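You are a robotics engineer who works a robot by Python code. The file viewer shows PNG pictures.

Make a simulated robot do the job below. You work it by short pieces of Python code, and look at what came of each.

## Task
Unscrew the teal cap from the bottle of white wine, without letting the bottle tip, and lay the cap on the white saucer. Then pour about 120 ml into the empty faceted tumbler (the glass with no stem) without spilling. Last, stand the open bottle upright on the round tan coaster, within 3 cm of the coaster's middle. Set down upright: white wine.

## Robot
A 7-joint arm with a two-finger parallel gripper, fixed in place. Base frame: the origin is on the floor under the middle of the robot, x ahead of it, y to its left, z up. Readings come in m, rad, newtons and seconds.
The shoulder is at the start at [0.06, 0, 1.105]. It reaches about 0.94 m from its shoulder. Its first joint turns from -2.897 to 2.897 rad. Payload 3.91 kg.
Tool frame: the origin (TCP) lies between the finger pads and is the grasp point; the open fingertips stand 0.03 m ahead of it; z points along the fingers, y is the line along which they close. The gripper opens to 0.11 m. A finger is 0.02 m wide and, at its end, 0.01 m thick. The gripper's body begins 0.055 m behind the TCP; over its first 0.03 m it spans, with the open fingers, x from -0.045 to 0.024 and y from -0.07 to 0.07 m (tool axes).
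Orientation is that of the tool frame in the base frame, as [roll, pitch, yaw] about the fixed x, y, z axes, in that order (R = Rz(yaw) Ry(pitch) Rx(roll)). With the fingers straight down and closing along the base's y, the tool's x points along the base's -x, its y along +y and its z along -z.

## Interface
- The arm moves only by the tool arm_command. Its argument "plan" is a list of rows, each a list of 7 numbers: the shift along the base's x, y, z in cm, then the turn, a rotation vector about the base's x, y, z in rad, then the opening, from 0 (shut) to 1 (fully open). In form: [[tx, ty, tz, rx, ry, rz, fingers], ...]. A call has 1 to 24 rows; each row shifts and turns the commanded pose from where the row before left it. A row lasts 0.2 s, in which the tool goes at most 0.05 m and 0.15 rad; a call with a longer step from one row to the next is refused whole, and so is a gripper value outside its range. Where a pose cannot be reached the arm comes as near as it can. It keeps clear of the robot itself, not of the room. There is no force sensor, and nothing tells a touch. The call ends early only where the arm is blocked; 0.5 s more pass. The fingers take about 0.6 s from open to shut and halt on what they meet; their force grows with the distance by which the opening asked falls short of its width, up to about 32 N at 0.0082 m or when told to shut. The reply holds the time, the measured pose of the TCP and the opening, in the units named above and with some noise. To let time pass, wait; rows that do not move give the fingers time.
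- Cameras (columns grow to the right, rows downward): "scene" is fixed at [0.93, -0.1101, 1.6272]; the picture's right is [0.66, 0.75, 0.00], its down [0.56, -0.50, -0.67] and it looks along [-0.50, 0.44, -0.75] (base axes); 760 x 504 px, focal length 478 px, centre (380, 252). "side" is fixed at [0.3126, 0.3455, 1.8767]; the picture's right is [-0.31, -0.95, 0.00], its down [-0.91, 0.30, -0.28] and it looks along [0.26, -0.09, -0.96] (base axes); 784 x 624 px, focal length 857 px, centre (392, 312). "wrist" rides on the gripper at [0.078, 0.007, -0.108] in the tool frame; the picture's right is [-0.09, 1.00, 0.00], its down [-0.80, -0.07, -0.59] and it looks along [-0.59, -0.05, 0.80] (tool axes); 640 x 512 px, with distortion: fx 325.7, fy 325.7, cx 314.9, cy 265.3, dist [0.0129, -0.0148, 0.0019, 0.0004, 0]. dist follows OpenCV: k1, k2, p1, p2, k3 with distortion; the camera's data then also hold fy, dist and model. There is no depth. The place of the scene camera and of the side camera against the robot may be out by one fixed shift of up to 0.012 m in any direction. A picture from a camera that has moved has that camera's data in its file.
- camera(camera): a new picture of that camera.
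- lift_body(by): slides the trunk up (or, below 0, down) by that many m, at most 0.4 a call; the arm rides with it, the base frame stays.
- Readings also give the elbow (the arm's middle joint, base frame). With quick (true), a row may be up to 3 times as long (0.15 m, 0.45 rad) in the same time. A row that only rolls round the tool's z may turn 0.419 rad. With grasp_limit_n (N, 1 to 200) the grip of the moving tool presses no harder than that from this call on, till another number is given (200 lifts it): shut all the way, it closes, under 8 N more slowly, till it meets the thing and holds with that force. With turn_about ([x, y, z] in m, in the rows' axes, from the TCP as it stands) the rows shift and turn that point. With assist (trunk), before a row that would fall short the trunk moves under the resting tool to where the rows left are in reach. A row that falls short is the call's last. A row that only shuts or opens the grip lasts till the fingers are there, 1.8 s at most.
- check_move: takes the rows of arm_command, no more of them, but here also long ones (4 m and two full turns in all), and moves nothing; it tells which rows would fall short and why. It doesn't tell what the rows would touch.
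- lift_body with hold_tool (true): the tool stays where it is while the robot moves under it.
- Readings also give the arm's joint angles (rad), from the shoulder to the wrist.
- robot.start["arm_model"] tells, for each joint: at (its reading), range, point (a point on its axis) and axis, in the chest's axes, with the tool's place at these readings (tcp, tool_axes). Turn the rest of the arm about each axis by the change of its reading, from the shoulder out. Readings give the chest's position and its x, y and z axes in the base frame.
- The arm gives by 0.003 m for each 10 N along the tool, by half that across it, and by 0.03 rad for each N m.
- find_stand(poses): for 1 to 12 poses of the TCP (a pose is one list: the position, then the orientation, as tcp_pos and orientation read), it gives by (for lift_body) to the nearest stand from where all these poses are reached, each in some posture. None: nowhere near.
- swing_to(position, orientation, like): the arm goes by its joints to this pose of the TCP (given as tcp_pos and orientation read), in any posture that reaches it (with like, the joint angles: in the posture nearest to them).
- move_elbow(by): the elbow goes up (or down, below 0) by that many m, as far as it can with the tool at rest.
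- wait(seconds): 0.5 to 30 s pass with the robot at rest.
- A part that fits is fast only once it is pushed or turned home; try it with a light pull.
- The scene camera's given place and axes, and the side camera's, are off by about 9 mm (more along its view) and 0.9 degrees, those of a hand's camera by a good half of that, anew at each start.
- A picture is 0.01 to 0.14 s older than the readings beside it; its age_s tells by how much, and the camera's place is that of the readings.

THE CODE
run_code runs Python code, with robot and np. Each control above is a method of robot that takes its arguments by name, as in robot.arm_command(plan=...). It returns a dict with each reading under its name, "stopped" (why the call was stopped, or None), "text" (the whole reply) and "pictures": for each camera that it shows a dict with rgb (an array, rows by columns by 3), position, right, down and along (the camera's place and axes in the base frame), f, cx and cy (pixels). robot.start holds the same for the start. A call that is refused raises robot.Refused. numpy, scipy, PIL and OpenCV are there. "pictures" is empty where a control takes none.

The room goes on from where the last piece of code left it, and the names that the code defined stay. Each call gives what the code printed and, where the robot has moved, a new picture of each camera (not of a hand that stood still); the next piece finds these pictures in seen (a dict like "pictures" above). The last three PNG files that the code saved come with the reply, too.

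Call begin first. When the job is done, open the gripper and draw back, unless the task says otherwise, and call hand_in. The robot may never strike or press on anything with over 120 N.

Request:
begin()

```text
The code runs in /workdir/runs/start0.
clock: 0.0
tcp_pos: [0.1752, 0.4887, 1.181]
orientation: [-3.14, -0.001, -3.14]
width: 0.1102
joint angles: [-1.393, 0.323, -0.068, 1.545, 0.023, 1.274, 1.319]
elbow: [0.0912, 0.1536, 1.4515]
trunk travel left (down, up): [-0.55, 0.06]
chest position: [0.0, -0.0006, 1.1056]
chest axes: [[1.0, 0.0004, 0.0], [-0.0004, 1.0, -0.0002], [0.0, 0.0002, 1.0]]
at 0 s; pictures: scene, wrist, side
```

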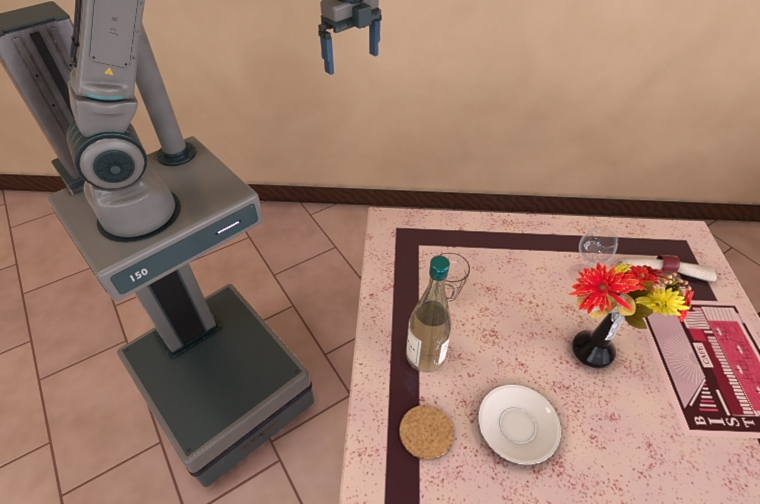

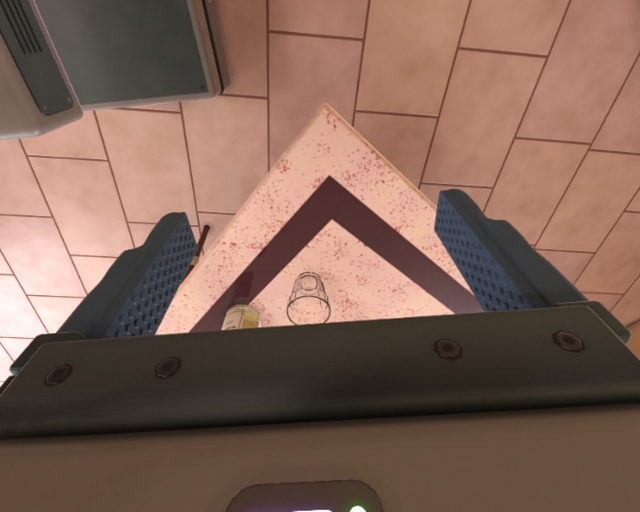

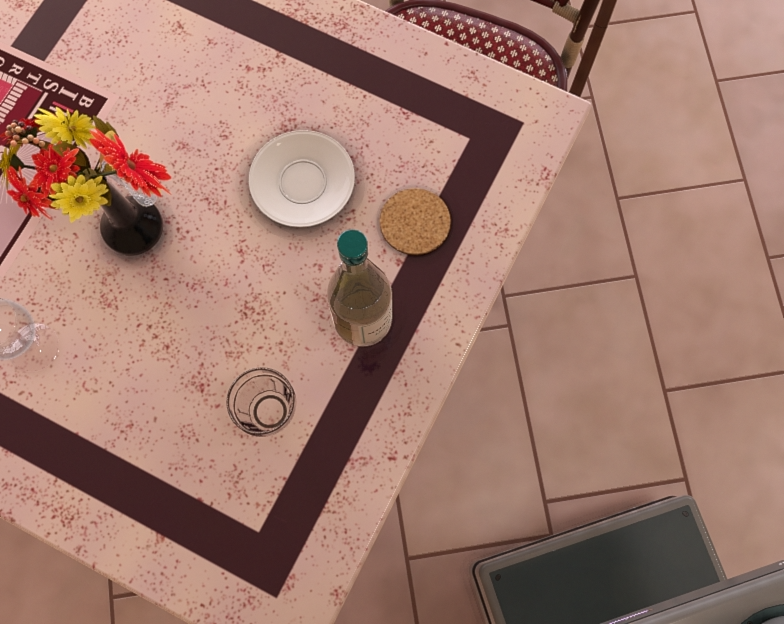

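```python
import cv2, json
from PIL import Image
S=robot.start
print({k:v for k,v in S.items() if k not in('pictures',)})
for k,p in S['pictures'].items():
    print(k,{a:(b if a!='rgb' else b.shape) for a,b in p.items()})
def crop(p,box,sc,name):
    im=Image.fromarray(p['rgb']).crop(box); im=im.resize((im.width*sc,im.height*sc),Image.BICUBIC); im.save(name)
crop(S['pictures']['scene'],(380,220,580,480),4,'a.png')
crop(S['pictures']['side'],(200,110,480,460),3,'b.png')
crop(S['pictures']['wrist'],(200,240,360,350),6,'c.png')
```

```text
{'stopped': None, 'text': 'clock: 0.0\ntcp_pos: [0.1752, 0.4887, 1.181]\norientation: [-3.14, -0.001, -3.14]\nwidth: 0.1102\njoint angles: [-1.393, 0.323, -0.068, 1.545, 0.023, 1.274, 1.319]\nelbow: [0.0912, 0.1536, 1.4515]\ntrunk travel left (down, up): [-0.55, 0.06]\nchest position: [0.0, -0.0006, 1.1056]\nchest axes: [[1.0, 0.0004, 0.0], [-0.0004, 1.0, -0.0002], [0.0, 0.0002, 1.0]]', 'clock': 0.0, 'tcp_pos': [0.1752, 0.4887, 1.181], 'orientation': [-3.14, -0.001, -3.14], 'width': 0.1102, 'joint angles': [-1.393, 0.323, -0.068, 1.545, 0.023, 1.274, 1.319], 'elbow': [0.0912, 0.1536, 1.4515], 'trunk travel left (down, up)': [-0.55, 0.06], 'chest position': [0.0, -0.0006, 1.1056], 'chest axes': [[1.0, 0.0004, 0.0], [-0.0004, 1.0, -0.0002], [0.0, 0.0002, 1.0]], 'arm_model': {'at': [-1.39225, 0.32289, -0.06859, 1.54497, 0.02286, 1.27444, 1.31947], 'range': [[-2.86234, 2.86234], [-1.46608, 2.05949], [-2.56563, 2.56563], [0.03491, 2.56563], [-2.86234, 2.86234], [-2.00713, 2.00713], [-3.00197, 3.00197]], 'point': [[0.06, -0.0002, -0.1599], [0.06, -0.0003, 0.0001], [0.0664, 0.0353, 0.1082], [0.0903, 0.153, 0.3485], [0.1187, 0.2677, 0.352], [0.1751, 0.4883, 0.2826], [0.1751, 0.4883, 0.2126]], 'axis': [[0.0, 0.0002, -1.0], [-0.9841, 0.1776, 0.0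], [0.0563, 0.312, 0.9484], [-0.9703, 0.2411, -0.0217], [0.2368, 0.9267, -0.2917], [-0.9689, 0.2476, 0.0002], [-0.0001, 0.0004, -1.0]], 'slides': [False, False, False, False, False, False, False], 'tcp': [0.1751, 0.4884, 0.0776], 'tool_axes': [[-1.0, -0.0011, 0.0001], [-0.0011, 1.0, 0.0004], [-0.0001, 0.0004, -1.0]]}}
scene {'position': array([ 0.93  , -0.1101,  1.6272]), 'right': array([0.6647, 0.7471, 0.    ]), 'down': array([ 0.5571, -0.4957, -0.6663]), 'along': array([-0.4977,  0.4429, -0.7457]), 'f': 477.6, 'cx': 380.0, 'cy': 252.0, 'age_s': 0.093, 'rgb': (504, 760, 3)}
wrist {'position': array([0.0965, 0.4964, 1.2903]), 'right': array([8.680e-02, 9.962e-01, 9.000e-04]), 'down': array([ 0.8009, -0.0703,  0.5946]), 'along': array([ 0.5925, -0.0509, -0.8039]), 'f': 325.7, 'cx': 314.9, 'cy': 265.3, 'fy': 325.7, 'dist': array([ 0.0129, -0.0148,  0.0019,  0.0004,  0.    ]), 'model': 'radial', 'age_s': 0.02, 'rgb': (512, 640, 3)}
side {'position': array([0.3126, 0.3455, 1.8767]), 'right': array([-0.3093, -0.951 ,  0.    ]), 'down': array([-0.9137,  0.2972, -0.2772]), 'along': array([ 0.2636, -0.0857, -0.9608]), 'f': 857.2, 'cx': 392.0, 'cy': 312.0, 'age_s': 0.061, 'rgb': (624, 784, 3)}
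at 0 s; pictures: a.png, b.png, c.png
```

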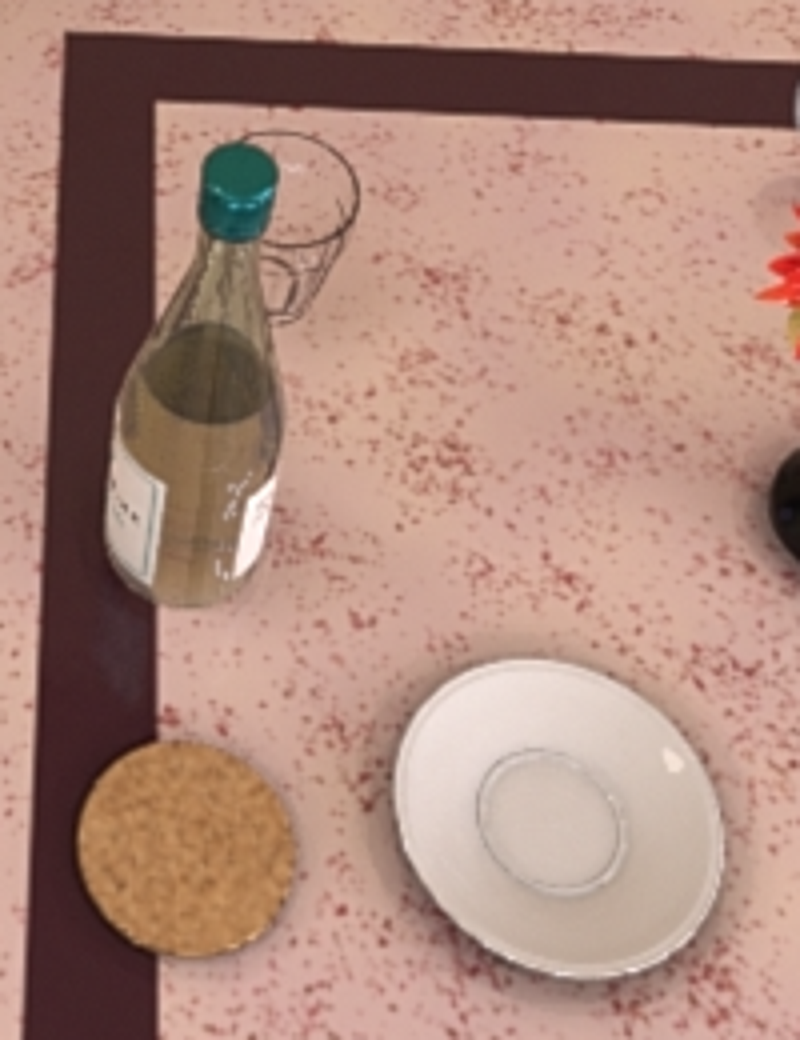

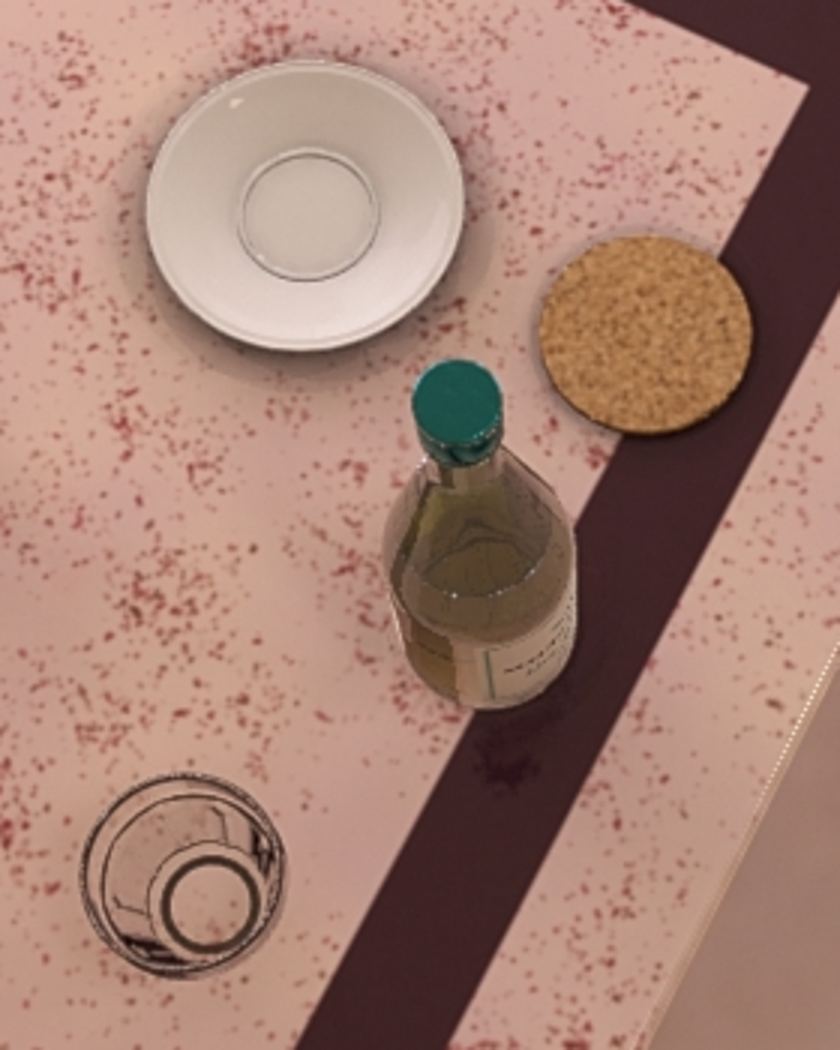

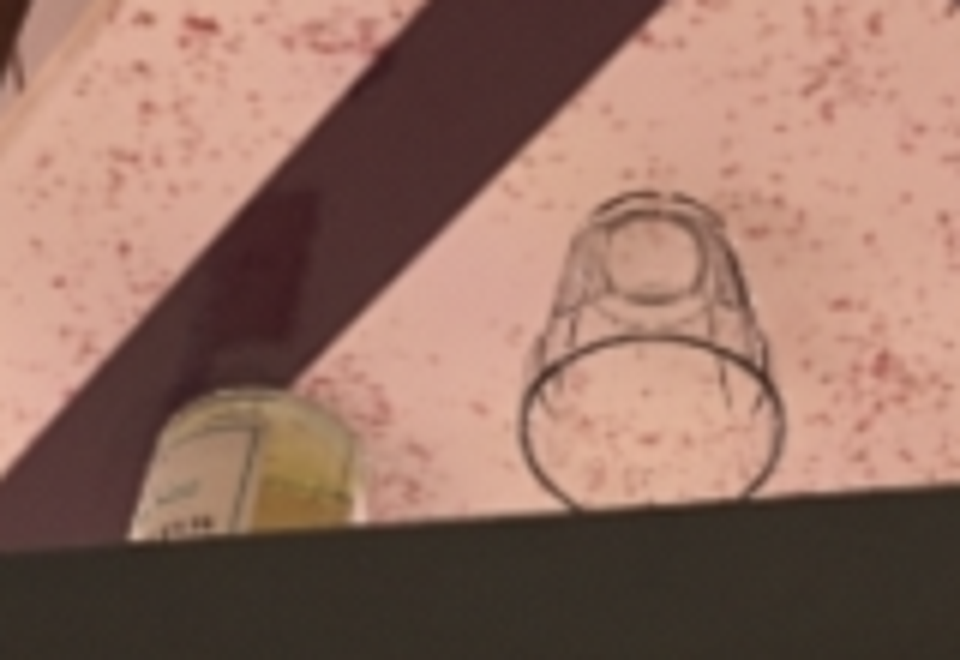

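```python
from scipy.spatial.transform import Rotation as Rot
np.set_printoptions(precision=4,suppress=True)
def ray(p,u,v):
    if 'dist' in p:
        K=np.array([[p['f'],0,p['cx']],[0,p['fy'],p['cy']],[0,0,1]])
        x,y=cv2.undistortPoints(np.array([[[u,v]]],float),K,np.array(p['dist']))[0,0]
    else: x,y=(u-p['cx'])/p['f'],(v-p['cy'])/p['f']
    d=p['along']+x*p['right']+y*p['down']; return np.array(p['position']),d/np.linalg.norm(d)
def proj(p,X):
    X=np.atleast_2d(X)-p['position']; c=np.stack([X@p['right'],X@p['down'],X@p['along']],1)
    if 'dist' in p:
        K=np.array([[p['f'],0,p['cx']],[0,p['fy'],p['cy']],[0,0,1]])
        return cv2.projectPoints(c,np.zeros(3),np.zeros(3),K,np.array(p['dist']))[0][:,0]
    return c[:,:2]/c[:,2:]*p['f']+[p['cx'],p['cy']]
def tri(*obs):
    A=np.zeros((3,3));b=np.zeros(3);R=[ray(*o) for o in obs]
    for o,d in R:
        M=np.eye(3)-np.outer(d,d);A+=M;b+=M@o
    X=np.linalg.solve(A,b)
    return X,np.array([np.linalg.norm(np.cross(X-o,d)) for o,d in R])
def onz(p,u,v,z):
    o,d=ray(p,u,v);return o+d*(z-o[2])/d[2]
P0=S['pictures'];sc,si,wr=P0['scene'],P0['side'],P0['wrist']
print('cap',tri((sc,380+240/4,220+172/4),(si,200+457/3,110+402/3)))
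print('coaster',tri((sc,380+187/4,220+847/4),(si,200+646/3,110+333/3)))
print('saucer',tri((sc,380+552/4,220+822/4),(si,200+309/3,110+214/3)))
print('tumbler rim',tri((sc,380+288/4,220+188/4),(si,200+183/3,110+874/3),(wr,200+652/6,240+432/6)))
print('inner corner',tri((sc,380+156/4,220+100/4),(si,260,532),(wr,332,219)))
print('outer corner',tri((sc,380+66/4,220+33/4),(si,277,597),(wr,329,176)))
print('table corner',tri((sc,369,208),(wr,326,104)))
```

```text
cap (array([0.6233, 0.289 , 1.0472]), array([0.0015, 0.0015]))
coaster (array([0.7354, 0.1751, 0.7611]), array([0.0014, 0.0014]))
saucer (array([0.8395, 0.307 , 0.7653]), array([0.0007, 0.0007]))
tumbler rim (array([0.5393, 0.4438, 0.8391]), array([0.001 , 0.0033, 0.0024]))
inner corner (array([0.3932, 0.4994, 0.7485]), array([0.002 , 0.0052, 0.0044]))
outer corner (array([0.3106, 0.4997, 0.7455]), array([0.0019, 0.0045, 0.0037]))
table corner (array([0.196 , 0.5044, 0.7365]), array([0.0011, 0.0011]))
at 0 s; pictures: none, as the robot has not moved
```

```python
class St: pass
st=St(); st.last=S; st.g=1.0
def Rof(r): return Rot.from_euler('xyz',r['orientation'])
def pose(): return np.array(st.last['tcp_pos']),Rof(st.last)
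def show(r): print('t',r['clock'],'p',r['tcp_pos'],'o',r['orientation'],'w',r['width'],'q',r['joint angles'],'stopped',r['stopped'])
def cmd(rows,**kw):
    r=robot.arm_command(plan=[[float(x) for x in row] for row in rows],**kw); st.last=r
    if r['stopped']: print('STOPPED',r['text'])
    return r
def rows_to(p,R,g=None,v=0.03,w=0.1,p0=None,R0=None,smooth=True):
    if p0 is None: p0,R0=pose()
    g=st.g if g is None else g
    d=np.array(p)-p0; rv=(R*R0.inv()).as_rotvec()
    n=max(1,int(np.ceil(max(np.linalg.norm(d)/v,np.linalg.norm(rv)/w))))
    if smooth and n>=2:
        wts=np.array([0.35,0.7]+[1]*(n-1)+[0.7,0.35]); 
    else: wts=np.ones(n)
    wts=wts/wts.sum()
    return [list(d*100*k)+list(rv*k)+[g] for k in wts]
def go(p,R=None,g=None,v=0.03,w=0.1,quiet=False,**kw):
    if R is None: R=pose()[1]
    rows=rows_to(p,R,g,v,w)
    if g is not None: st.g=g
    for i in range(0,len(rows),24):
        r=cmd(rows[i:i+24],**kw)
        if r['stopped']: break
    if not quiet: show(r)
    return r
def Rdown(yaw=0):  # yaw 0: tool x along base -x
    return Rot.from_euler('z',yaw)*Rot.from_matrix(np.diag([-1.,1,-1]))
views=[]
def snap(cam='wrist',keep=True):
    r=robot.camera(camera=cam); p=r['pictures'][cam]
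    if 'tcp_pos' in r: st.last=r
    p=dict(p); p['tcp']=np.array(st.last['tcp_pos']); p['R']=Rof(st.last); p['cam']=cam
    if keep: views.append(p)
    return p
v=snap(); 
r=go([0.45,0.36,1.2],Rdown(0)); print(r.keys(), r['pictures'].keys()); v=snap()
r=go([0.60,0.30,1.2],Rdown(0)); v=snap()
Image.fromarray(views[1]['rgb']).save('a.png')
```

```text
t 3.2 p [0.4509, 0.3614, 1.2018] o [-3.14, -0.003, -3.14] w 0.1102 q [-0.887, 0.401, -0.199, 1.381, 0.08, 1.368, 0.686] stopped None
dict_keys(['stopped', 'text', 'clock', 'tcp_pos', 'orientation', 'width', 'joint angles', 'elbow', "joints allow a turn about the tool's z of", 'trunk travel left (down, up)', 'chest position', 'chest axes', 'pictures']) dict_keys([])
t 5.4 p [0.5983, 0.2993, 1.1999] o [-3.14, -0.001, -3.14] w 0.1102 q [-0.625, 0.677, -0.246, 0.942, 0.154, 1.539, 0.424] stopped None
at 5 s; pictures: scene, wrist, side, a.png
```

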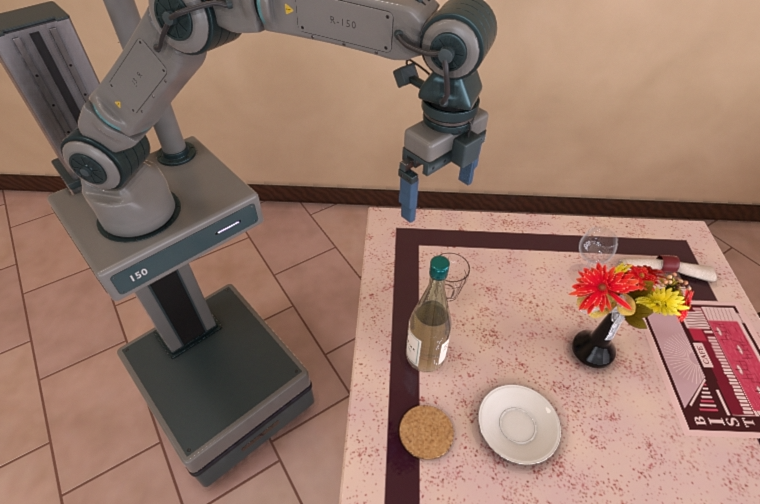

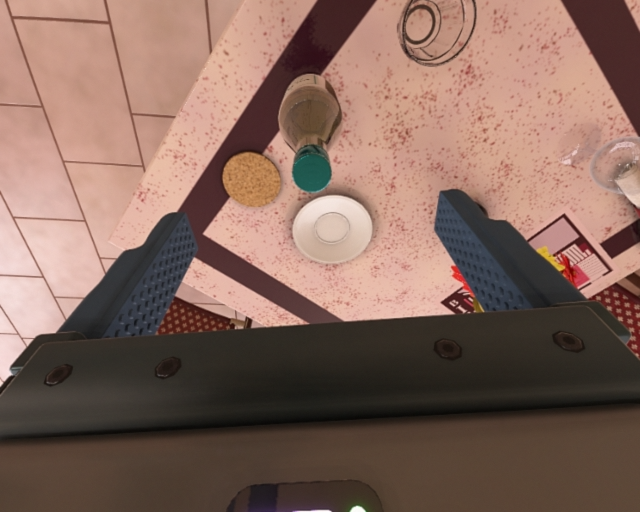

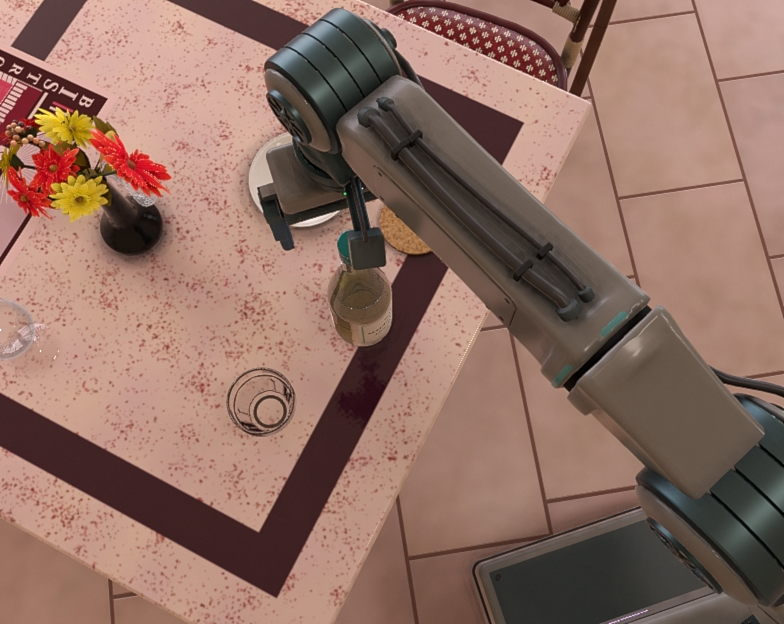

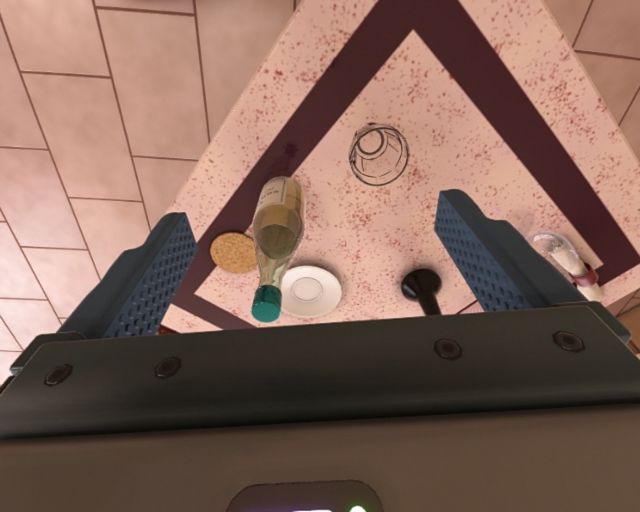

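```python
print(r['text'])
for p,yaw in [([0.60,0.32,1.18],1.0),([0.58,0.34,1.18],2.0),([0.56,0.36,1.18],2.9),([0.50,0.40,1.18],1.3),([0.54,0.38,1.18],0.0),([0.56,0.36,1.18],-0.9),([0.60,0.30,1.15],-1.7)]:
    r=go(p,Rdown(yaw),w=0.14); robot.wait(seconds=0.5); v=snap()
im=np.vstack([np.hstack([views[i+j]['rgb'][:340] for j in range(2)]) for i in (3,5,7)])
Image.fromarray(im).save('a.png')
```

```text
clock: 5.4
tcp_pos: [0.5983, 0.2993, 1.1999]
orientation: [-3.14, -0.001, -3.14]
width: 0.1102
joint angles: [-0.625, 0.677, -0.246, 0.942, 0.154, 1.539, 0.424]
elbow: [0.2849, 0.1502, 1.3764]
joints allow a turn about the tool's z of: [2.793, -3.665]
trunk travel left (down, up): [-0.55, 0.06]
chest position: [0.0001, -0.0008, 1.1059]
chest axes: [[1.0, 0.0, -0.0001], [0.0, 1.0, -0.0001], [0.0001, 0.0001, 1.0]]
t 8.1 p [0.6009, 0.3202, 1.1802] o [3.139, -0.001, -2.144] w 0.1102 q [-0.552, 0.712, -0.038, 0.922, 0.03, 1.51, -0.476] stopped None
t 11.2 p [0.5781, 0.3402, 1.1786] o [3.14, 0.002, -1.141] w 0.1102 q [-0.497, 0.686, 0.168, 0.974, -0.105, 1.489, -1.363] stopped None
t 14.1 p [0.5602, 0.3603, 1.1803] o [3.139, 0.001, -0.243] w 0.1102 q [-0.464, 0.684, 0.321, 0.993, -0.204, 1.494, -2.164] stopped None
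t 18.1 p [0.5015, 0.4, 1.1805] o [-3.14, 0.002, -1.84] w 0.1102 q [-0.71, 0.59, 0.044, 1.131, -0.028, 1.419, -0.55] stopped None
t 21.5 p [0.5397, 0.3788, 1.1818] o [-3.138, -0.003, 3.142] w 0.1102 q [-0.787, 0.66, -0.229, 1.019, 0.136, 1.48, 0.592] stopped None
t 24.4 p [0.5615, 0.3611, 1.1791] o [3.137, 0.002, 2.239] w 0.1102 q [-0.82, 0.689, -0.393, 1.004, 0.244, 1.487, 1.393] stopped None
t 27.1 p [0.5998, 0.2988, 1.1489] o [3.141, 0.0, 1.446] w 0.1102 q [-0.801, 0.726, -0.578, 1.077, 0.374, 1.436, 1.993] stopped None
at 28 s; pictures: scene, wrist, side, a.png
```

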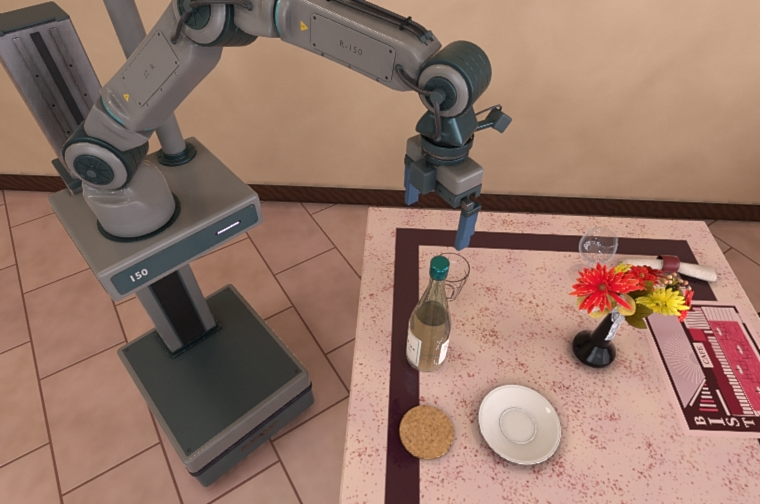

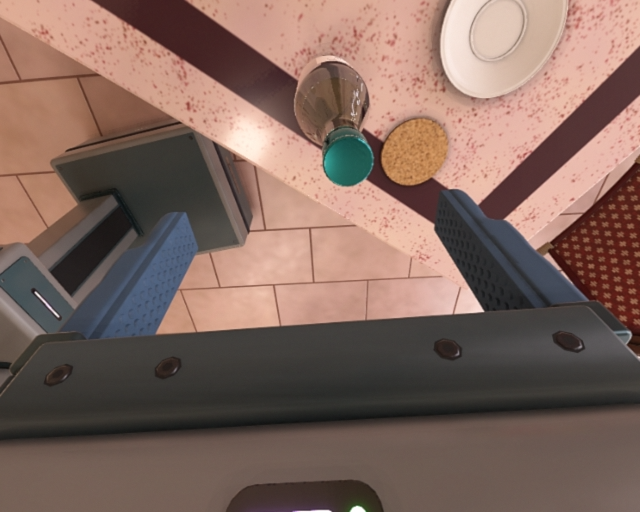

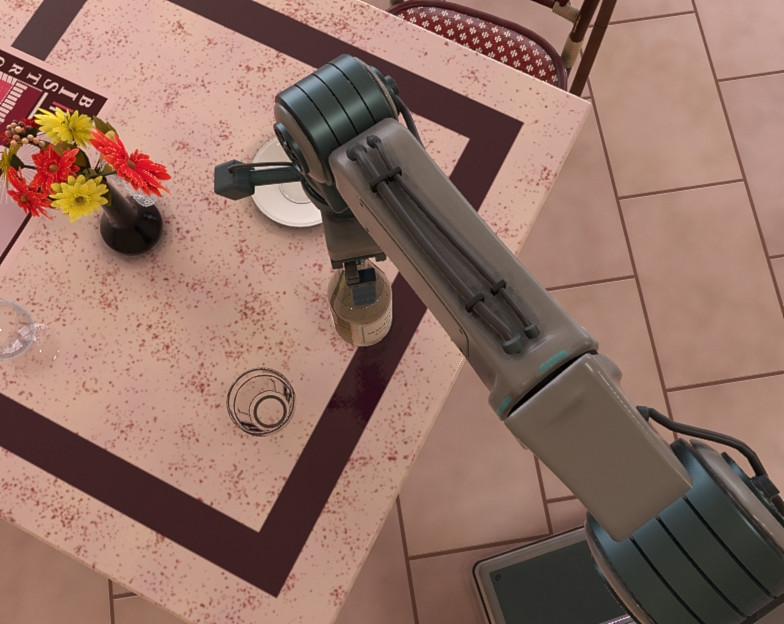

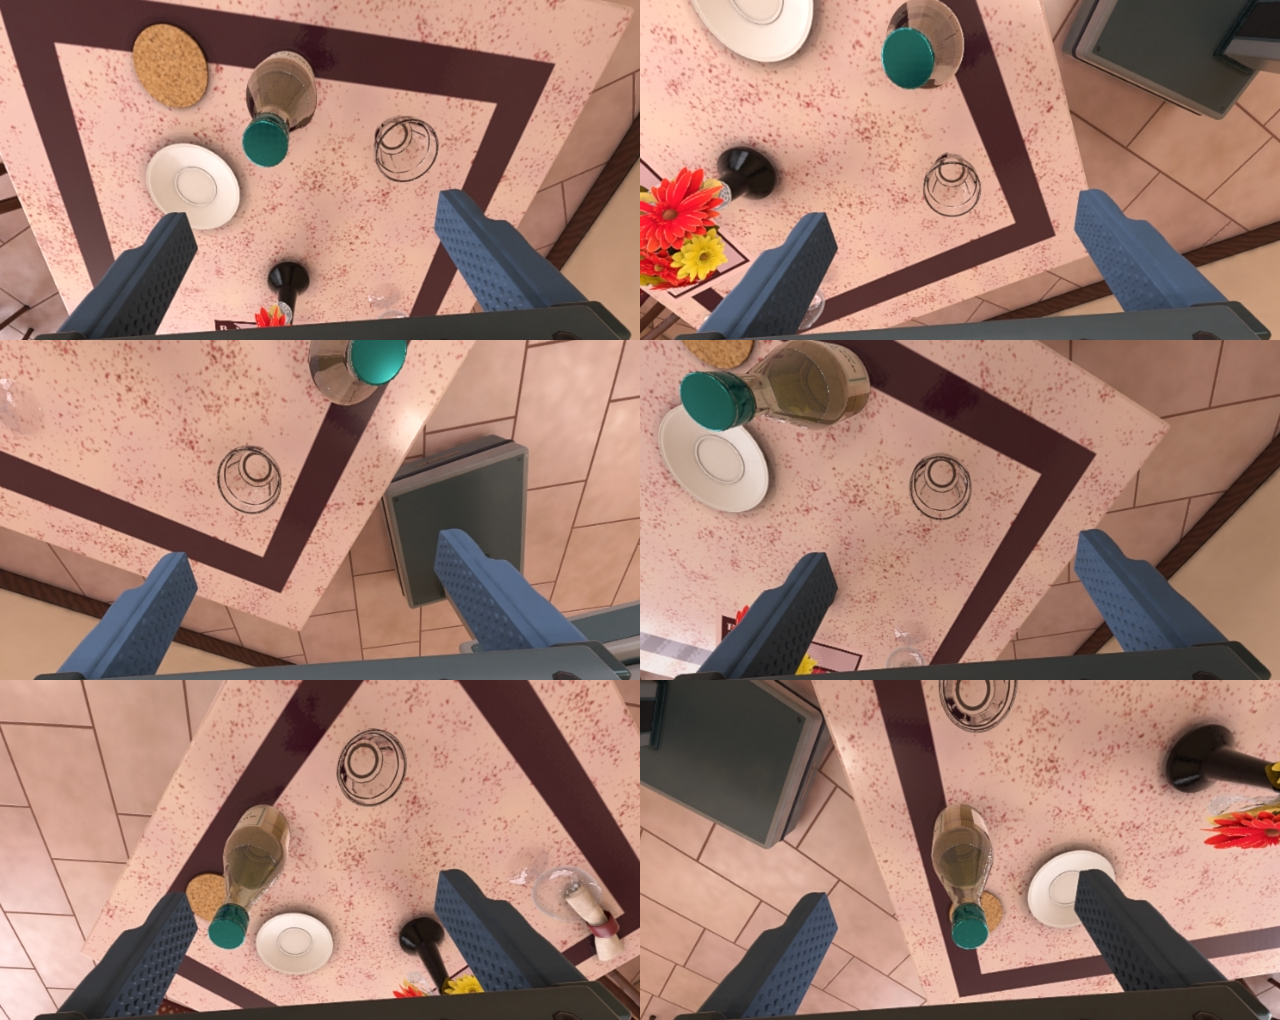

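```python
from scipy.optimize import least_squares
sc=dict(sc);si=dict(si);sc['cam']='scene';si['cam']='side'
X0,Y0,RES,NX,NY=0.15,-0.05,0.001,1000,950
gx,gy=np.meshgrid(X0+RES*np.arange(NX),Y0+RES*np.arange(NY))
def projf(p,X):
    X=np.atleast_2d(X)-p['position']; c=np.stack([X@p['right'],X@p['down'],X@p['along']],1)
    x=c[:,0]/c[:,2];y=c[:,1]/c[:,2]
    if 'dist' in p:
        k1,k2,p1,p2,k3=p['dist']; r2=x*x+y*y; f=1+k1*r2+k2*r2*r2
        x,y=x*f+2*p1*x*y+p2*(r2+2*x*x),y*f+p1*(r2+2*y*y)+2*p2*x*y
        bad=(r2>2.5)|(c[:,2]<=0); x=np.where(bad,1e3,x)
    return np.stack([x*p['f']+p['cx'],y*p['f']+p['cy']],1)
def rect(p,z):
    uv=projf(p,np.stack([gx.ravel(),gy.ravel(),np.full(gx.size,z)],1)).reshape(NY,NX,2).astype(np.float32)
    im=p['rgb'].copy()
    if p['cam']=='wrist':
        m=np.zeros(im.shape[:2],np.uint8); cv2.fillPoly(m,[np.array([[0,335],[50,330],[115,250],[165,208],[190,208],[202,250],[165,330],[480,308],[432,235],[436,186],[465,186],[520,220],[590,298],[640,300],[640,512],[0,512]])],1); im[m>0]=0
    return cv2.remap(im,uv[...,0],uv[...,1],cv2.INTER_LINEAR)
cal={'wrist':np.zeros(6),'scene':np.zeros(6),'side':np.zeros(6)}
def fix(p,c=None,cam=None):
    cam=cam or p['cam']; c=cal[cam] if c is None else c
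    M=np.stack([p['right'],p['down'],p['along']],1); M=Rot.from_matrix(M).as_matrix()
    q=dict(p); q['cam']=cam; q['position']=p['position']+M@c[:3]; M2=M@Rot.from_rotvec(c[3:]).as_matrix()
    q['right'],q['down'],q['along']=M2.T; return q
def hp(im):
    g=im[...,1].astype(np.float32); g=cv2.GaussianBlur(g,(0,0),1.2); return g-cv2.GaussianBlur(g,(0,0),6)
def match(allv,z,srch):
    fx=[fix(p) for p in allv]; R=[rect(p,z) for p in fx]; H=[hp(x) for x in R]
    ok=[cv2.erode(((x[...,0]>150)&(x[...,0].astype(int)-x[...,2]>15)).astype(np.uint8),np.ones((3,3))) for x in R]
    out=[];h=24
    for i in range(len(allv)):
      for j in range(i+1,len(allv)):
        for y in range(60,NY-60,45):
          for x in range(60,NX-60,45):
            if ok[i][y-h:y+h+1,x-h:x+h+1].mean()<0.85 or ok[j][y-h:y+h+1,x-h:x+h+1].mean()<0.85: continue
            res=cv2.matchTemplate(H[j][y-h-srch:y+h+srch+1,x-h-srch:x+h+srch+1],H[i][y-h:y+h+1,x-h:x+h+1],cv2.TM_CCOEFF_NORMED)
            _,m,_,(a,b)=cv2.minMaxLoc(res)
            if m<0.7 or a in(0,2*srch) or b in(0,2*srch): continue
            da=0.5*(res[b,a-1]-res[b,a+1])/(res[b,a-1]-2*m+res[b,a+1]); db=0.5*(res[b-1,a]-res[b+1,a])/(res[b-1,a]-2*m+res[b+1,a])
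            A=np.array([X0+RES*x,Y0+RES*y,z]);B=A+RES*np.array([a+da-srch,b+db-srch,0])
            out.append((i,j,*projf(fx[i],A)[0],*projf(fx[j],B)[0]))
    return np.array(out),R
def norm_uv(p,uv):
    if 'dist' in p:
        K=np.array([[p['f'],0,p['cx']],[0,p['fy'],p['cy']],[0,0,1]])
        return cv2.undistortPoints(uv.reshape(-1,1,2).astype(float),K,np.array(p['dist']))[:,0]
    return (uv-[p['cx'],p['cy']])/p['f']
def BA(allv,M,z0):
    I=M[:,0].astype(int);J=M[:,1].astype(int);na=np.zeros((len(M),2));nb=na.copy()
    for k,p in enumerate(allv):
        if (I==k).any(): na[I==k]=norm_uv(p,M[I==k,2:4])
        if (J==k).any(): nb[J==k]=norm_uv(p,M[J==k,4:6])
    n=len(allv)
    def f(x):
        c={'wrist':x[:6],'scene':x[6:12],'side':x[12:18]}; z=x[18]; e=x[19:].reshape(n,6)
        fx=[fix(p,c[p['cam']]+e[k]) for k,p in enumerate(allv)]
        Pp=np.array([p['position'] for p in fx]);Ms=np.array([np.stack([p['right'],p['down'],p['along']],1) for p in fx])
        def hit(K,nn):
            d=np.einsum('nij,nj->ni',Ms[K],np.c_[nn,np.ones(len(nn))]); return (Pp[K]+d*((z-Pp[K][:,2])/d[:,2])[:,None])[:,:2]
        r=(hit(I,na)-hit(J,nb)).ravel()/0.0007
        r=np.sign(r)*np.sqrt(2*(np.sqrt(1+r*r)-1))
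        pri=np.r_[x[:3]/0.004,x[3:6]/0.006,x[6:9]/0.008,x[9:12]/0.012,x[12:15]/0.008,x[15:18]/0.012,(e/np.array([.0005]*3+[.0012]*3)).ravel()]
        return np.r_[r*0.5,pri]
    s=least_squares(f,np.r_[cal['wrist'],cal['scene'],cal['side'],z0,np.zeros(6*n)],x_scale=0.001)
    x=s.x; cov=np.linalg.inv(s.jac.T@s.jac)
    print('rms',np.sqrt(np.mean(s.fun**2)),'n',len(M)); print(x[:6],x[6:12],x[12:18],x[18]); print('sd',np.sqrt(np.diag(cov))[:19])
    cal['wrist'],cal['scene'],cal['side']=x[:6],x[6:12],x[12:18]
    return x[18],x[19:].reshape(n,6)
allv=[si,sc]+views
M,R=match(allv,0.75,30); ZT,E=BA(allv,M,0.75)
M,R=match(allv,ZT,6); ZT,E=BA(allv,M,ZT); print(E)
Image.fromarray(((R[0].astype(int)+R[5]+R[6]+R[1])//4).astype(np.uint8)[::-1]).save('a.png')
```

```text
rms 0.8173010461062418 n 2434
[-0.0008  0.0033  0.0078  0.0037  0.0139  0.0044] [-0.0055 -0.0044 -0.0045  0.0023  0.011  -0.0024] [-0.0053 -0.0028 -0.0089 -0.0072 -0.0032 -0.0018] 0.7550170477104281
sd [0.0003 0.002  0.0026 0.0005 0.0011 0.0015 0.0015 0.0024 0.0027 0.0014
 0.0018 0.0018 0.0017 0.0018 0.0033 0.0017 0.0019 0.0021 0.0035]
rms 0.2881576225498438 n 2222
[-0.0011  0.0021  0.008   0.0032  0.0141  0.0054] [-0.0061 -0.0041 -0.0077  0.0012  0.0111 -0.0012] [-0.0039 -0.0014 -0.0113 -0.0064 -0.0039 -0.0006] 0.7514029412161658
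sd [0.0003 0.002  0.0026 0.0005 0.0011 0.0015 0.0015 0.0024 0.0027 0.0014
 0.0018 0.0018 0.0017 0.0017 0.0033 0.0017 0.0018 0.0021 0.0035]
[[-0.     -0.     -0.     -0.0001 -0.     -0.    ]
 [-0.     -0.     -0.      0.      0.0001 -0.    ]
 [-0.0001  0.0001 -0.     -0.0002 -0.0006 -0.0007]
 [ 0.0004 -0.0003  0.0004  0.0018  0.0016  0.0002]
 [-0.0001  0.0002 -0.0002 -0.0001 -0.0004  0.0011]
 [ 0.0002 -0.      0.0003 -0.0005  0.0003  0.0005]
 [-0.      0.      0.0007 -0.0003 -0.0005  0.0017]
 [ 0.0004 -0.     -0.0003  0.0007  0.0009 -0.0002]
 [-0.0005  0.     -0.0001  0.0003 -0.0005 -0.0005]
 [-0.0002  0.     -0.0005 -0.0011  0.0004 -0.0004]
 [-0.0001 -0.0001 -0.     -0.0003 -0.0007 -0.0009]
 [-0.0001  0.0002 -0.0001 -0.0002  0.     -0.0004]]
at 28 s; pictures: a.png
```

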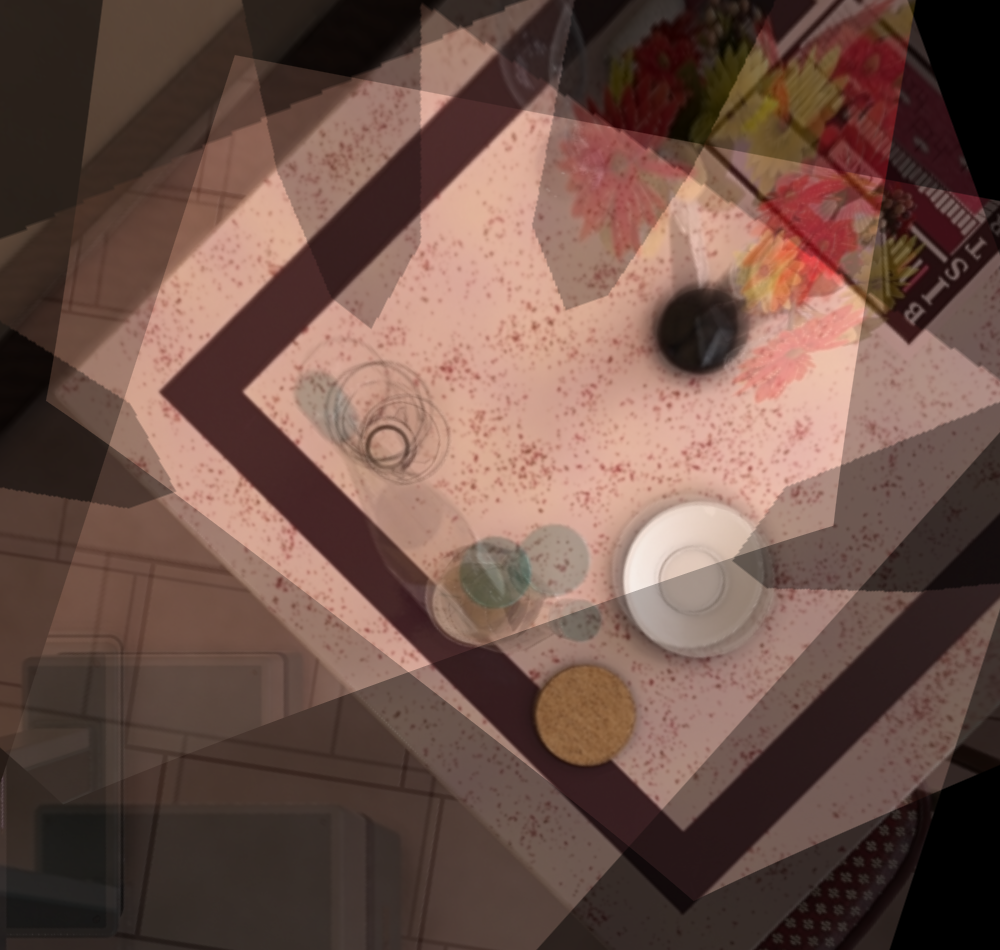

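```python
AM=S['arm_model'];Q0=np.array(AM['at']);PT=np.array(AM['point']);AX=np.array(AM['axis']);AX/=np.linalg.norm(AX,axis=1)[:,None];RG=np.array(AM['range'])
def fk(q,ch=1.1056):
    R=Rot.identity();t=np.zeros(3);pts=[]
    for i in range(7):
        pts.append(R.apply(PT[i])+t)
        Ri=Rot.from_rotvec(AX[i]*(q[i]-Q0[i])); t=R.apply(PT[i]-Ri.apply(PT[i]))+t; R=R*Ri
    c=np.array([0,0,ch])
    return R.apply(AM['tcp'])+t+c,R*Rot.from_matrix(np.array(AM['tool_axes']).T),np.array(pts)+c
def ik(p,R,q0,ch=1.1056,wq=0.002,m=0.03):
    def f(q):
        a,b,_=fk(q,ch); return np.r_[(a-p),0.3*(b*R.inv()).as_rotvec(),wq*(q-q0)]
    s=least_squares(f,np.clip(q0,RG[:,0]+m+.01,RG[:,1]-m-.01),bounds=(RG[:,0]+m,RG[:,1]-m)); return s.x,np.linalg.norm(s.fun[:6])
print(fk(st.last['joint angles'])[0],st.last['tcp_pos'])
def Rside(h,t=np.pi/2): return Rot.from_euler('z',h)*Rot.from_euler('y',-t)*Rdown(np.pi)
X,e=tri((fix(seen['scene'],cam='scene'),499,120),(fix(seen['side'],cam='side'),233,179)); p,Rn=pose(); print('cam box in tool',Rn.inv().apply(X-p),e)
for h in (0.3,0.5,0.7,0.9):
  for ch in (1.1056,0.9):
    q,e=ik(np.array([0.623,0.289,0.86]),Rside(h),np.array([-0.6,0.8,0,1.8,0,-1.0,2.8]),ch); print(h,ch,q,round(e,4),fk(q,ch)[2][3])
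def chk(p,R,**kw):
    p0,R0=pose(); rows=rows_to(p,R,v=0.1,w=0.3,smooth=False); r=robot.check_move(plan=[[float(x) for x in a] for a in rows]); print(r['text'])
chk([0.48,0.25,1.12],Rside(0.7,0.7))
crop(seen['scene'],(380,20,560,280),4,'a.png')
```

```text
[0.5992 0.2984 1.1515] [0.5998, 0.2988, 1.1489]
cam box in tool [ 0.0864  0.0076 -0.1257] [0.0005 0.0005]
0.3 1.1056 [-0.4053  1.2176  0.171   1.8606  0.163  -1.5296  2.972 ] 0.0 [0.3969 0.1513 1.2022]
0.3 0.9 [-0.458   0.6847  0.1187  2.0837  0.2656 -1.2247  2.972 ] 0.0 [0.2996 0.1228 1.1707]
0.5 1.1056 [-0.2923  1.2185  0.1904  1.8751 -0.1395 -1.4922  2.972 ] 0.0 [0.4116 0.113  1.202 ]
0.5 0.9 [-0.213   0.6992  0.2987  2.0989 -0.0585 -1.195   2.972 ] 0.0 [0.3236 0.0681 1.1677]
0.7 1.1056 [-0.1612  1.23    0.236   1.851  -0.4527 -1.4103  2.972 ] 0.0 [0.4241 0.0679 1.1981]
0.7 0.9 [ 0.0356  0.7528  0.4927  2.0737 -0.3851 -1.1022  2.972 ] 0.0 [0.3445 0.0075 1.1546]
0.9 1.1056 [ 0.0203  1.2711  0.3624  1.7895 -0.799  -1.2521  2.972 ] 0.0 [0.4336 0.0056 1.1841]
0.9 0.9 [ 0.3017  0.8797  0.7486  2.01   -0.726  -0.9161  2.972 ] 0.0001 [ 0.364  -0.068   1.1209]
every row is in reach
at 28 s; pictures: scene, wrist, side, a.png
```

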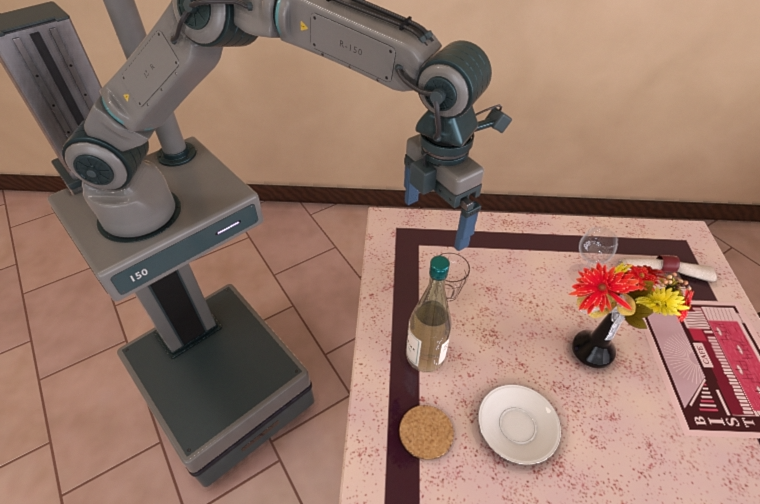

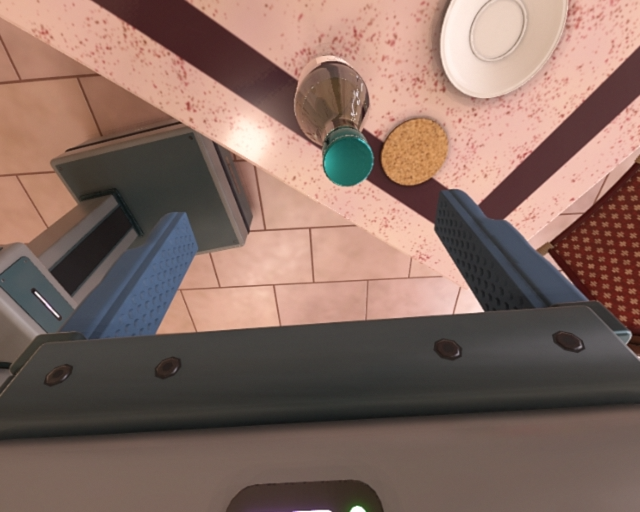

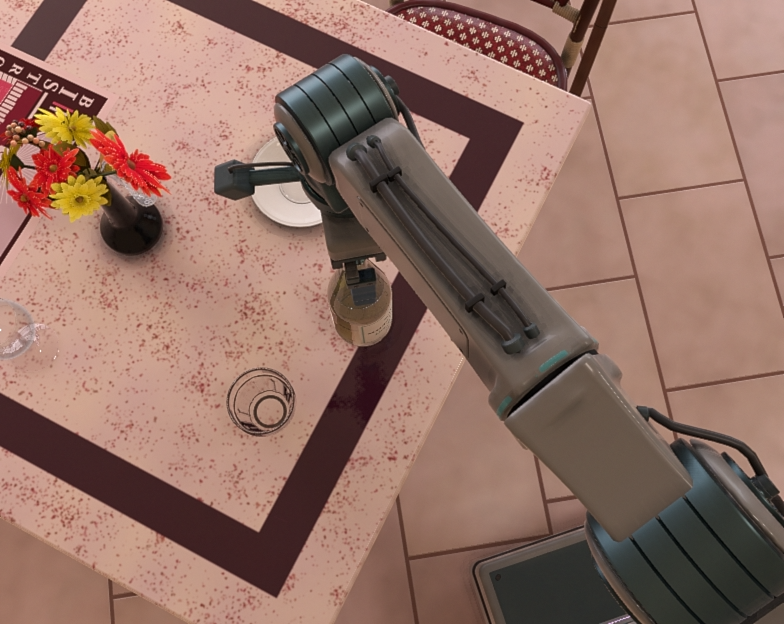

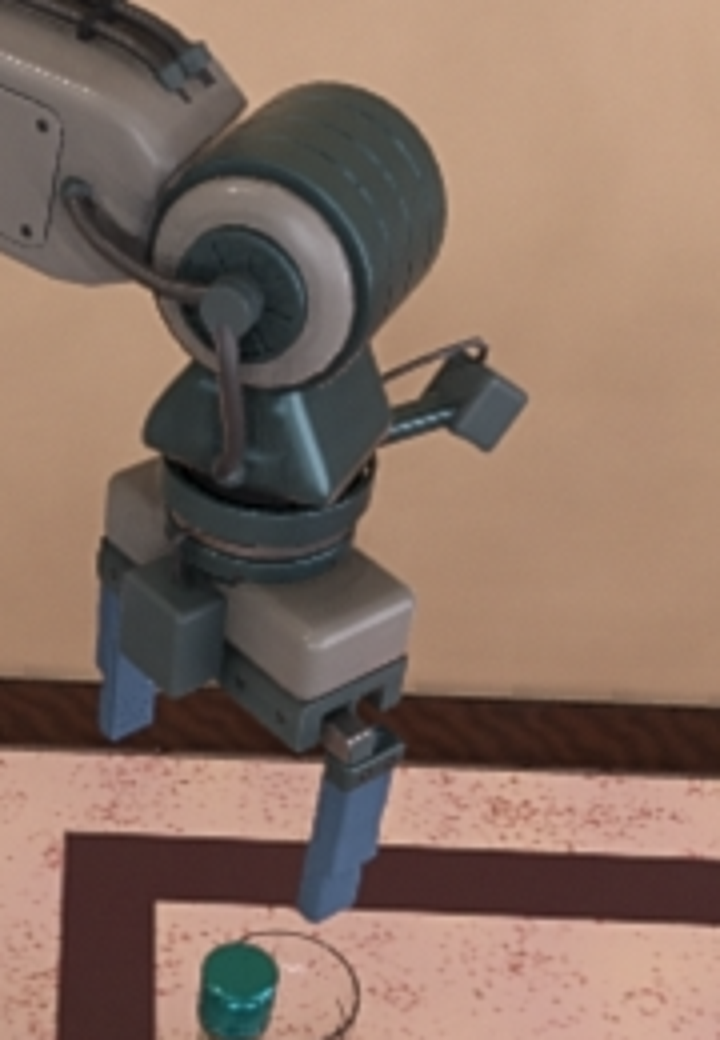

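```python
n0=len(views)
for p,h,t in [([0.48,0.25,1.15],0.7,0.7),([0.46,0.22,1.03],0.7,1.2),([0.47,0.20,0.93],0.7,1.5)]:
    chk(p,Rside(h,t))
    r=go(p,Rside(h,t),w=0.12); robot.wait(seconds=0.5); v=snap()
im=np.vstack([views[i]['rgb'][:340] for i in range(n0,len(views))])
Image.fromarray(im).save('a.png')
```

```text
every row is in reach
t 30.4 p [0.4786, 0.2511, 1.1517] o [-3.138, -0.699, 0.698] w 0.1102 q [-1.103, 0.049, -0.637, 2.157, 0.614, 0.309, 2.389] stopped None
would fall short: row 2 (row 2: joint 4 at its end (1 is at the shoulder); short by 0.017 m and 0.07 rad; the last pose is in reach with the trunk moved by -0.1 m; with assist the robot looks for a place from which the rows are in reach)
t 33.1 p [0.4636, 0.2244, 1.0452] o [-3.137, -1.132, 0.695] w 0.1102 q [-0.998, 0.367, -0.674, 2.56, 2.646, 0.958, 0.374] stopped None
would fall short: row 1, 2 (row 1: joint 4 at its end (1 is at the shoulder); short by 0.055 m and 0.175 rad; another posture of the arm reaches the last pose; with assist the robot looks for a place from which the rows are in reach)
t 34.2 p [0.4656, 0.224, 1.042] o [-3.134, -1.141, 0.689] w 0.1102 q [-0.988, 0.387, -0.668, 2.559, 2.648, 0.986, 0.377] stopped None
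at 35 s; pictures: scene, wrist, side, a.png
```

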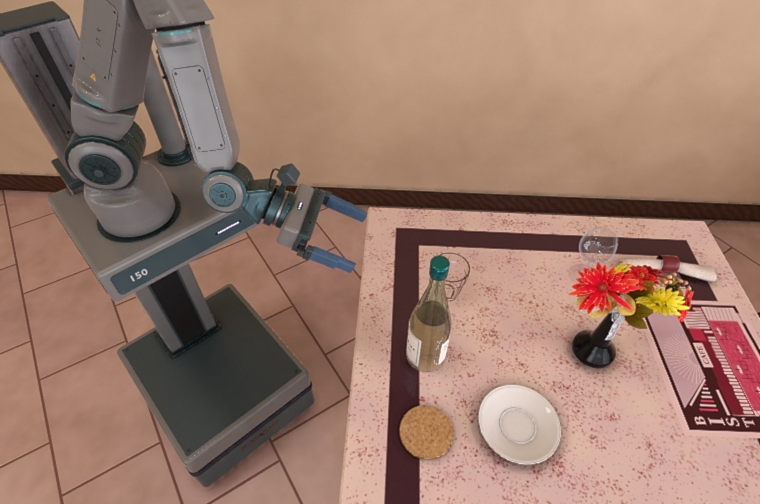

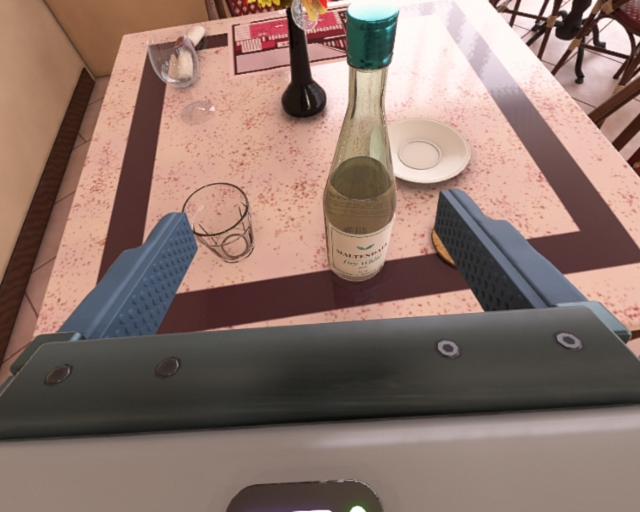

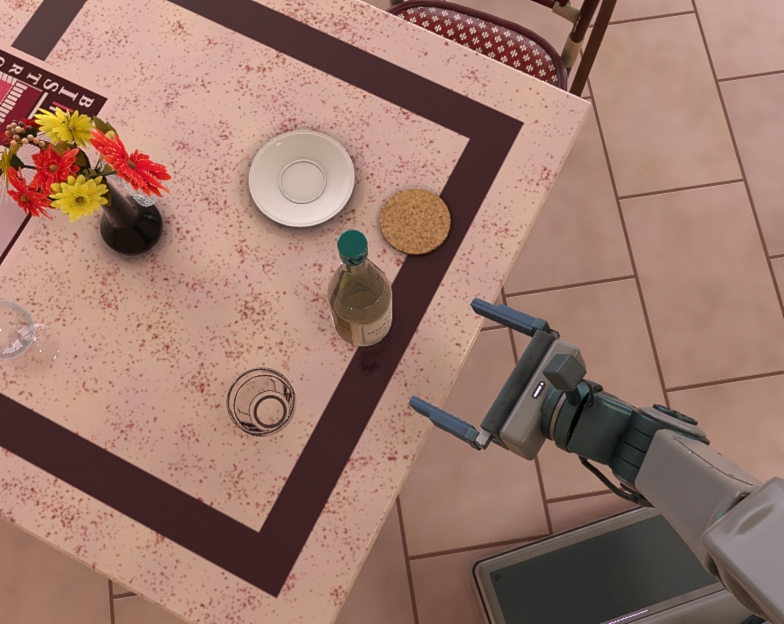

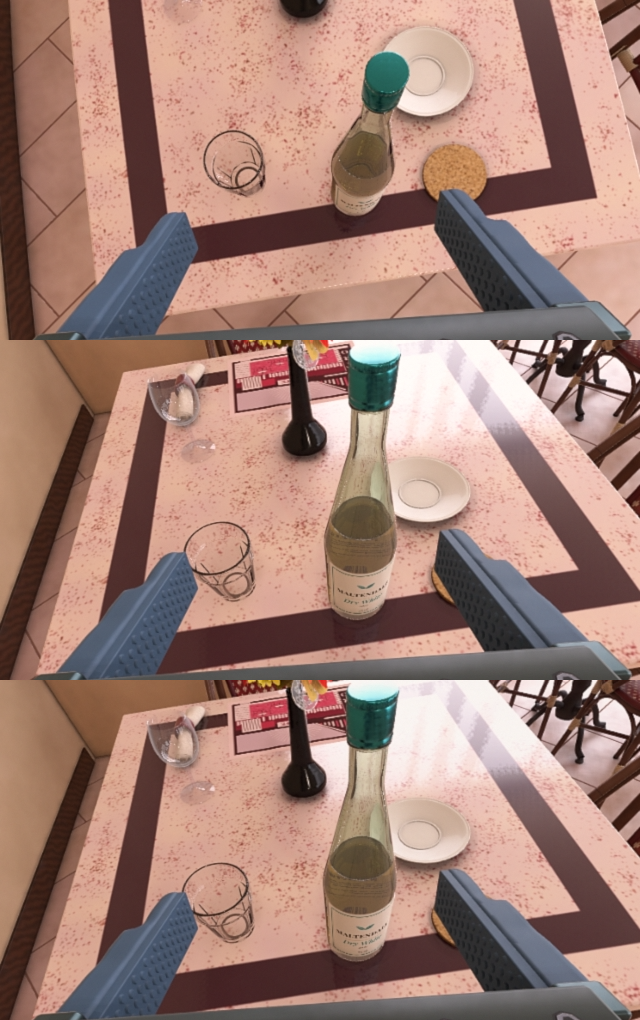

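```python
def chk(p,R,verbose=True):
    rows=rows_to(p,R,v=0.04,w=0.12,smooth=False)
    if len(rows)>24: rows=rows_to(p,R,v=0.1,w=0.3,smooth=False)
    r=robot.check_move(plan=[[float(x) for x in a] for a in rows]); ok='every row is in reach' in r['text']
    if verbose or not ok: print(r['text'])
    return ok
def gos(p,R=None,**kw):
    if R is None: R=pose()[1]
    if not chk(p,R,False): raise RuntimeError('not in reach')
    return go(p,R,**kw)
allv=[si,sc]+views
M,R=match(allv,ZT,12); ZT,E=BA(allv,M,ZT)
M,R=match(allv,ZT,6); ZT,E=BA(allv,M,ZT); print(E[-4:])
chk([0.48,0.36,1.0],Rside(0.8,1.1))
chk([0.47,0.37,0.88],Rside(0.8,1.4))
```

```text
rms 0.41699644832268473 n 3750
[-0.0008  0.0019  0.009   0.0037  0.0136  0.0059] [-0.0064 -0.0038 -0.0051  0.0014  0.0116 -0.0011] [-0.0046 -0.0024 -0.009  -0.0075 -0.0035 -0.0003] 0.7515783215024193
sd [0.0002 0.0003 0.0007 0.0004 0.0005 0.0008 0.0011 0.001  0.0016 0.0013
 0.0015 0.0014 0.0014 0.0013 0.0017 0.0016 0.0016 0.0015 0.0006]
rms 0.2966345535182997 n 3677
[-0.0008  0.0019  0.0087  0.0036  0.0136  0.0059] [-0.0064 -0.004  -0.006   0.0012  0.0116 -0.001 ] [-0.0046 -0.0019 -0.0099 -0.007  -0.0034 -0.0003] 0.7513451558814256
sd [0.0002 0.0003 0.0007 0.0004 0.0005 0.0008 0.0011 0.001  0.0016 0.0013
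 0.0015 0.0014 0.0014 0.0013 0.0017 0.0016 0.0016 0.0015 0.0006]
[[-0.0002  0.0001 -0.0001 -0.0003 -0.0005 -0.0007]
 [ 0.0002  0.0004 -0.0006  0.     -0.0004  0.002 ]
 [ 0.0008 -0.0005  0.0005 -0.      0.0006  0.0003]
 [-0.0004  0.0003 -0.0001  0.0014 -0.0003  0.    ]]
every row is in reach
would fall short: row 3, 4, 5, 6 (row 3: joint 5 at its end (1 is at the shoulder); short by 0.028 m and 0.035 rad; another posture of the arm reaches the last pose; with assist the robot looks for a place from which the rows are in reach)
at 35 s; pictures: scene, wrist, side
```

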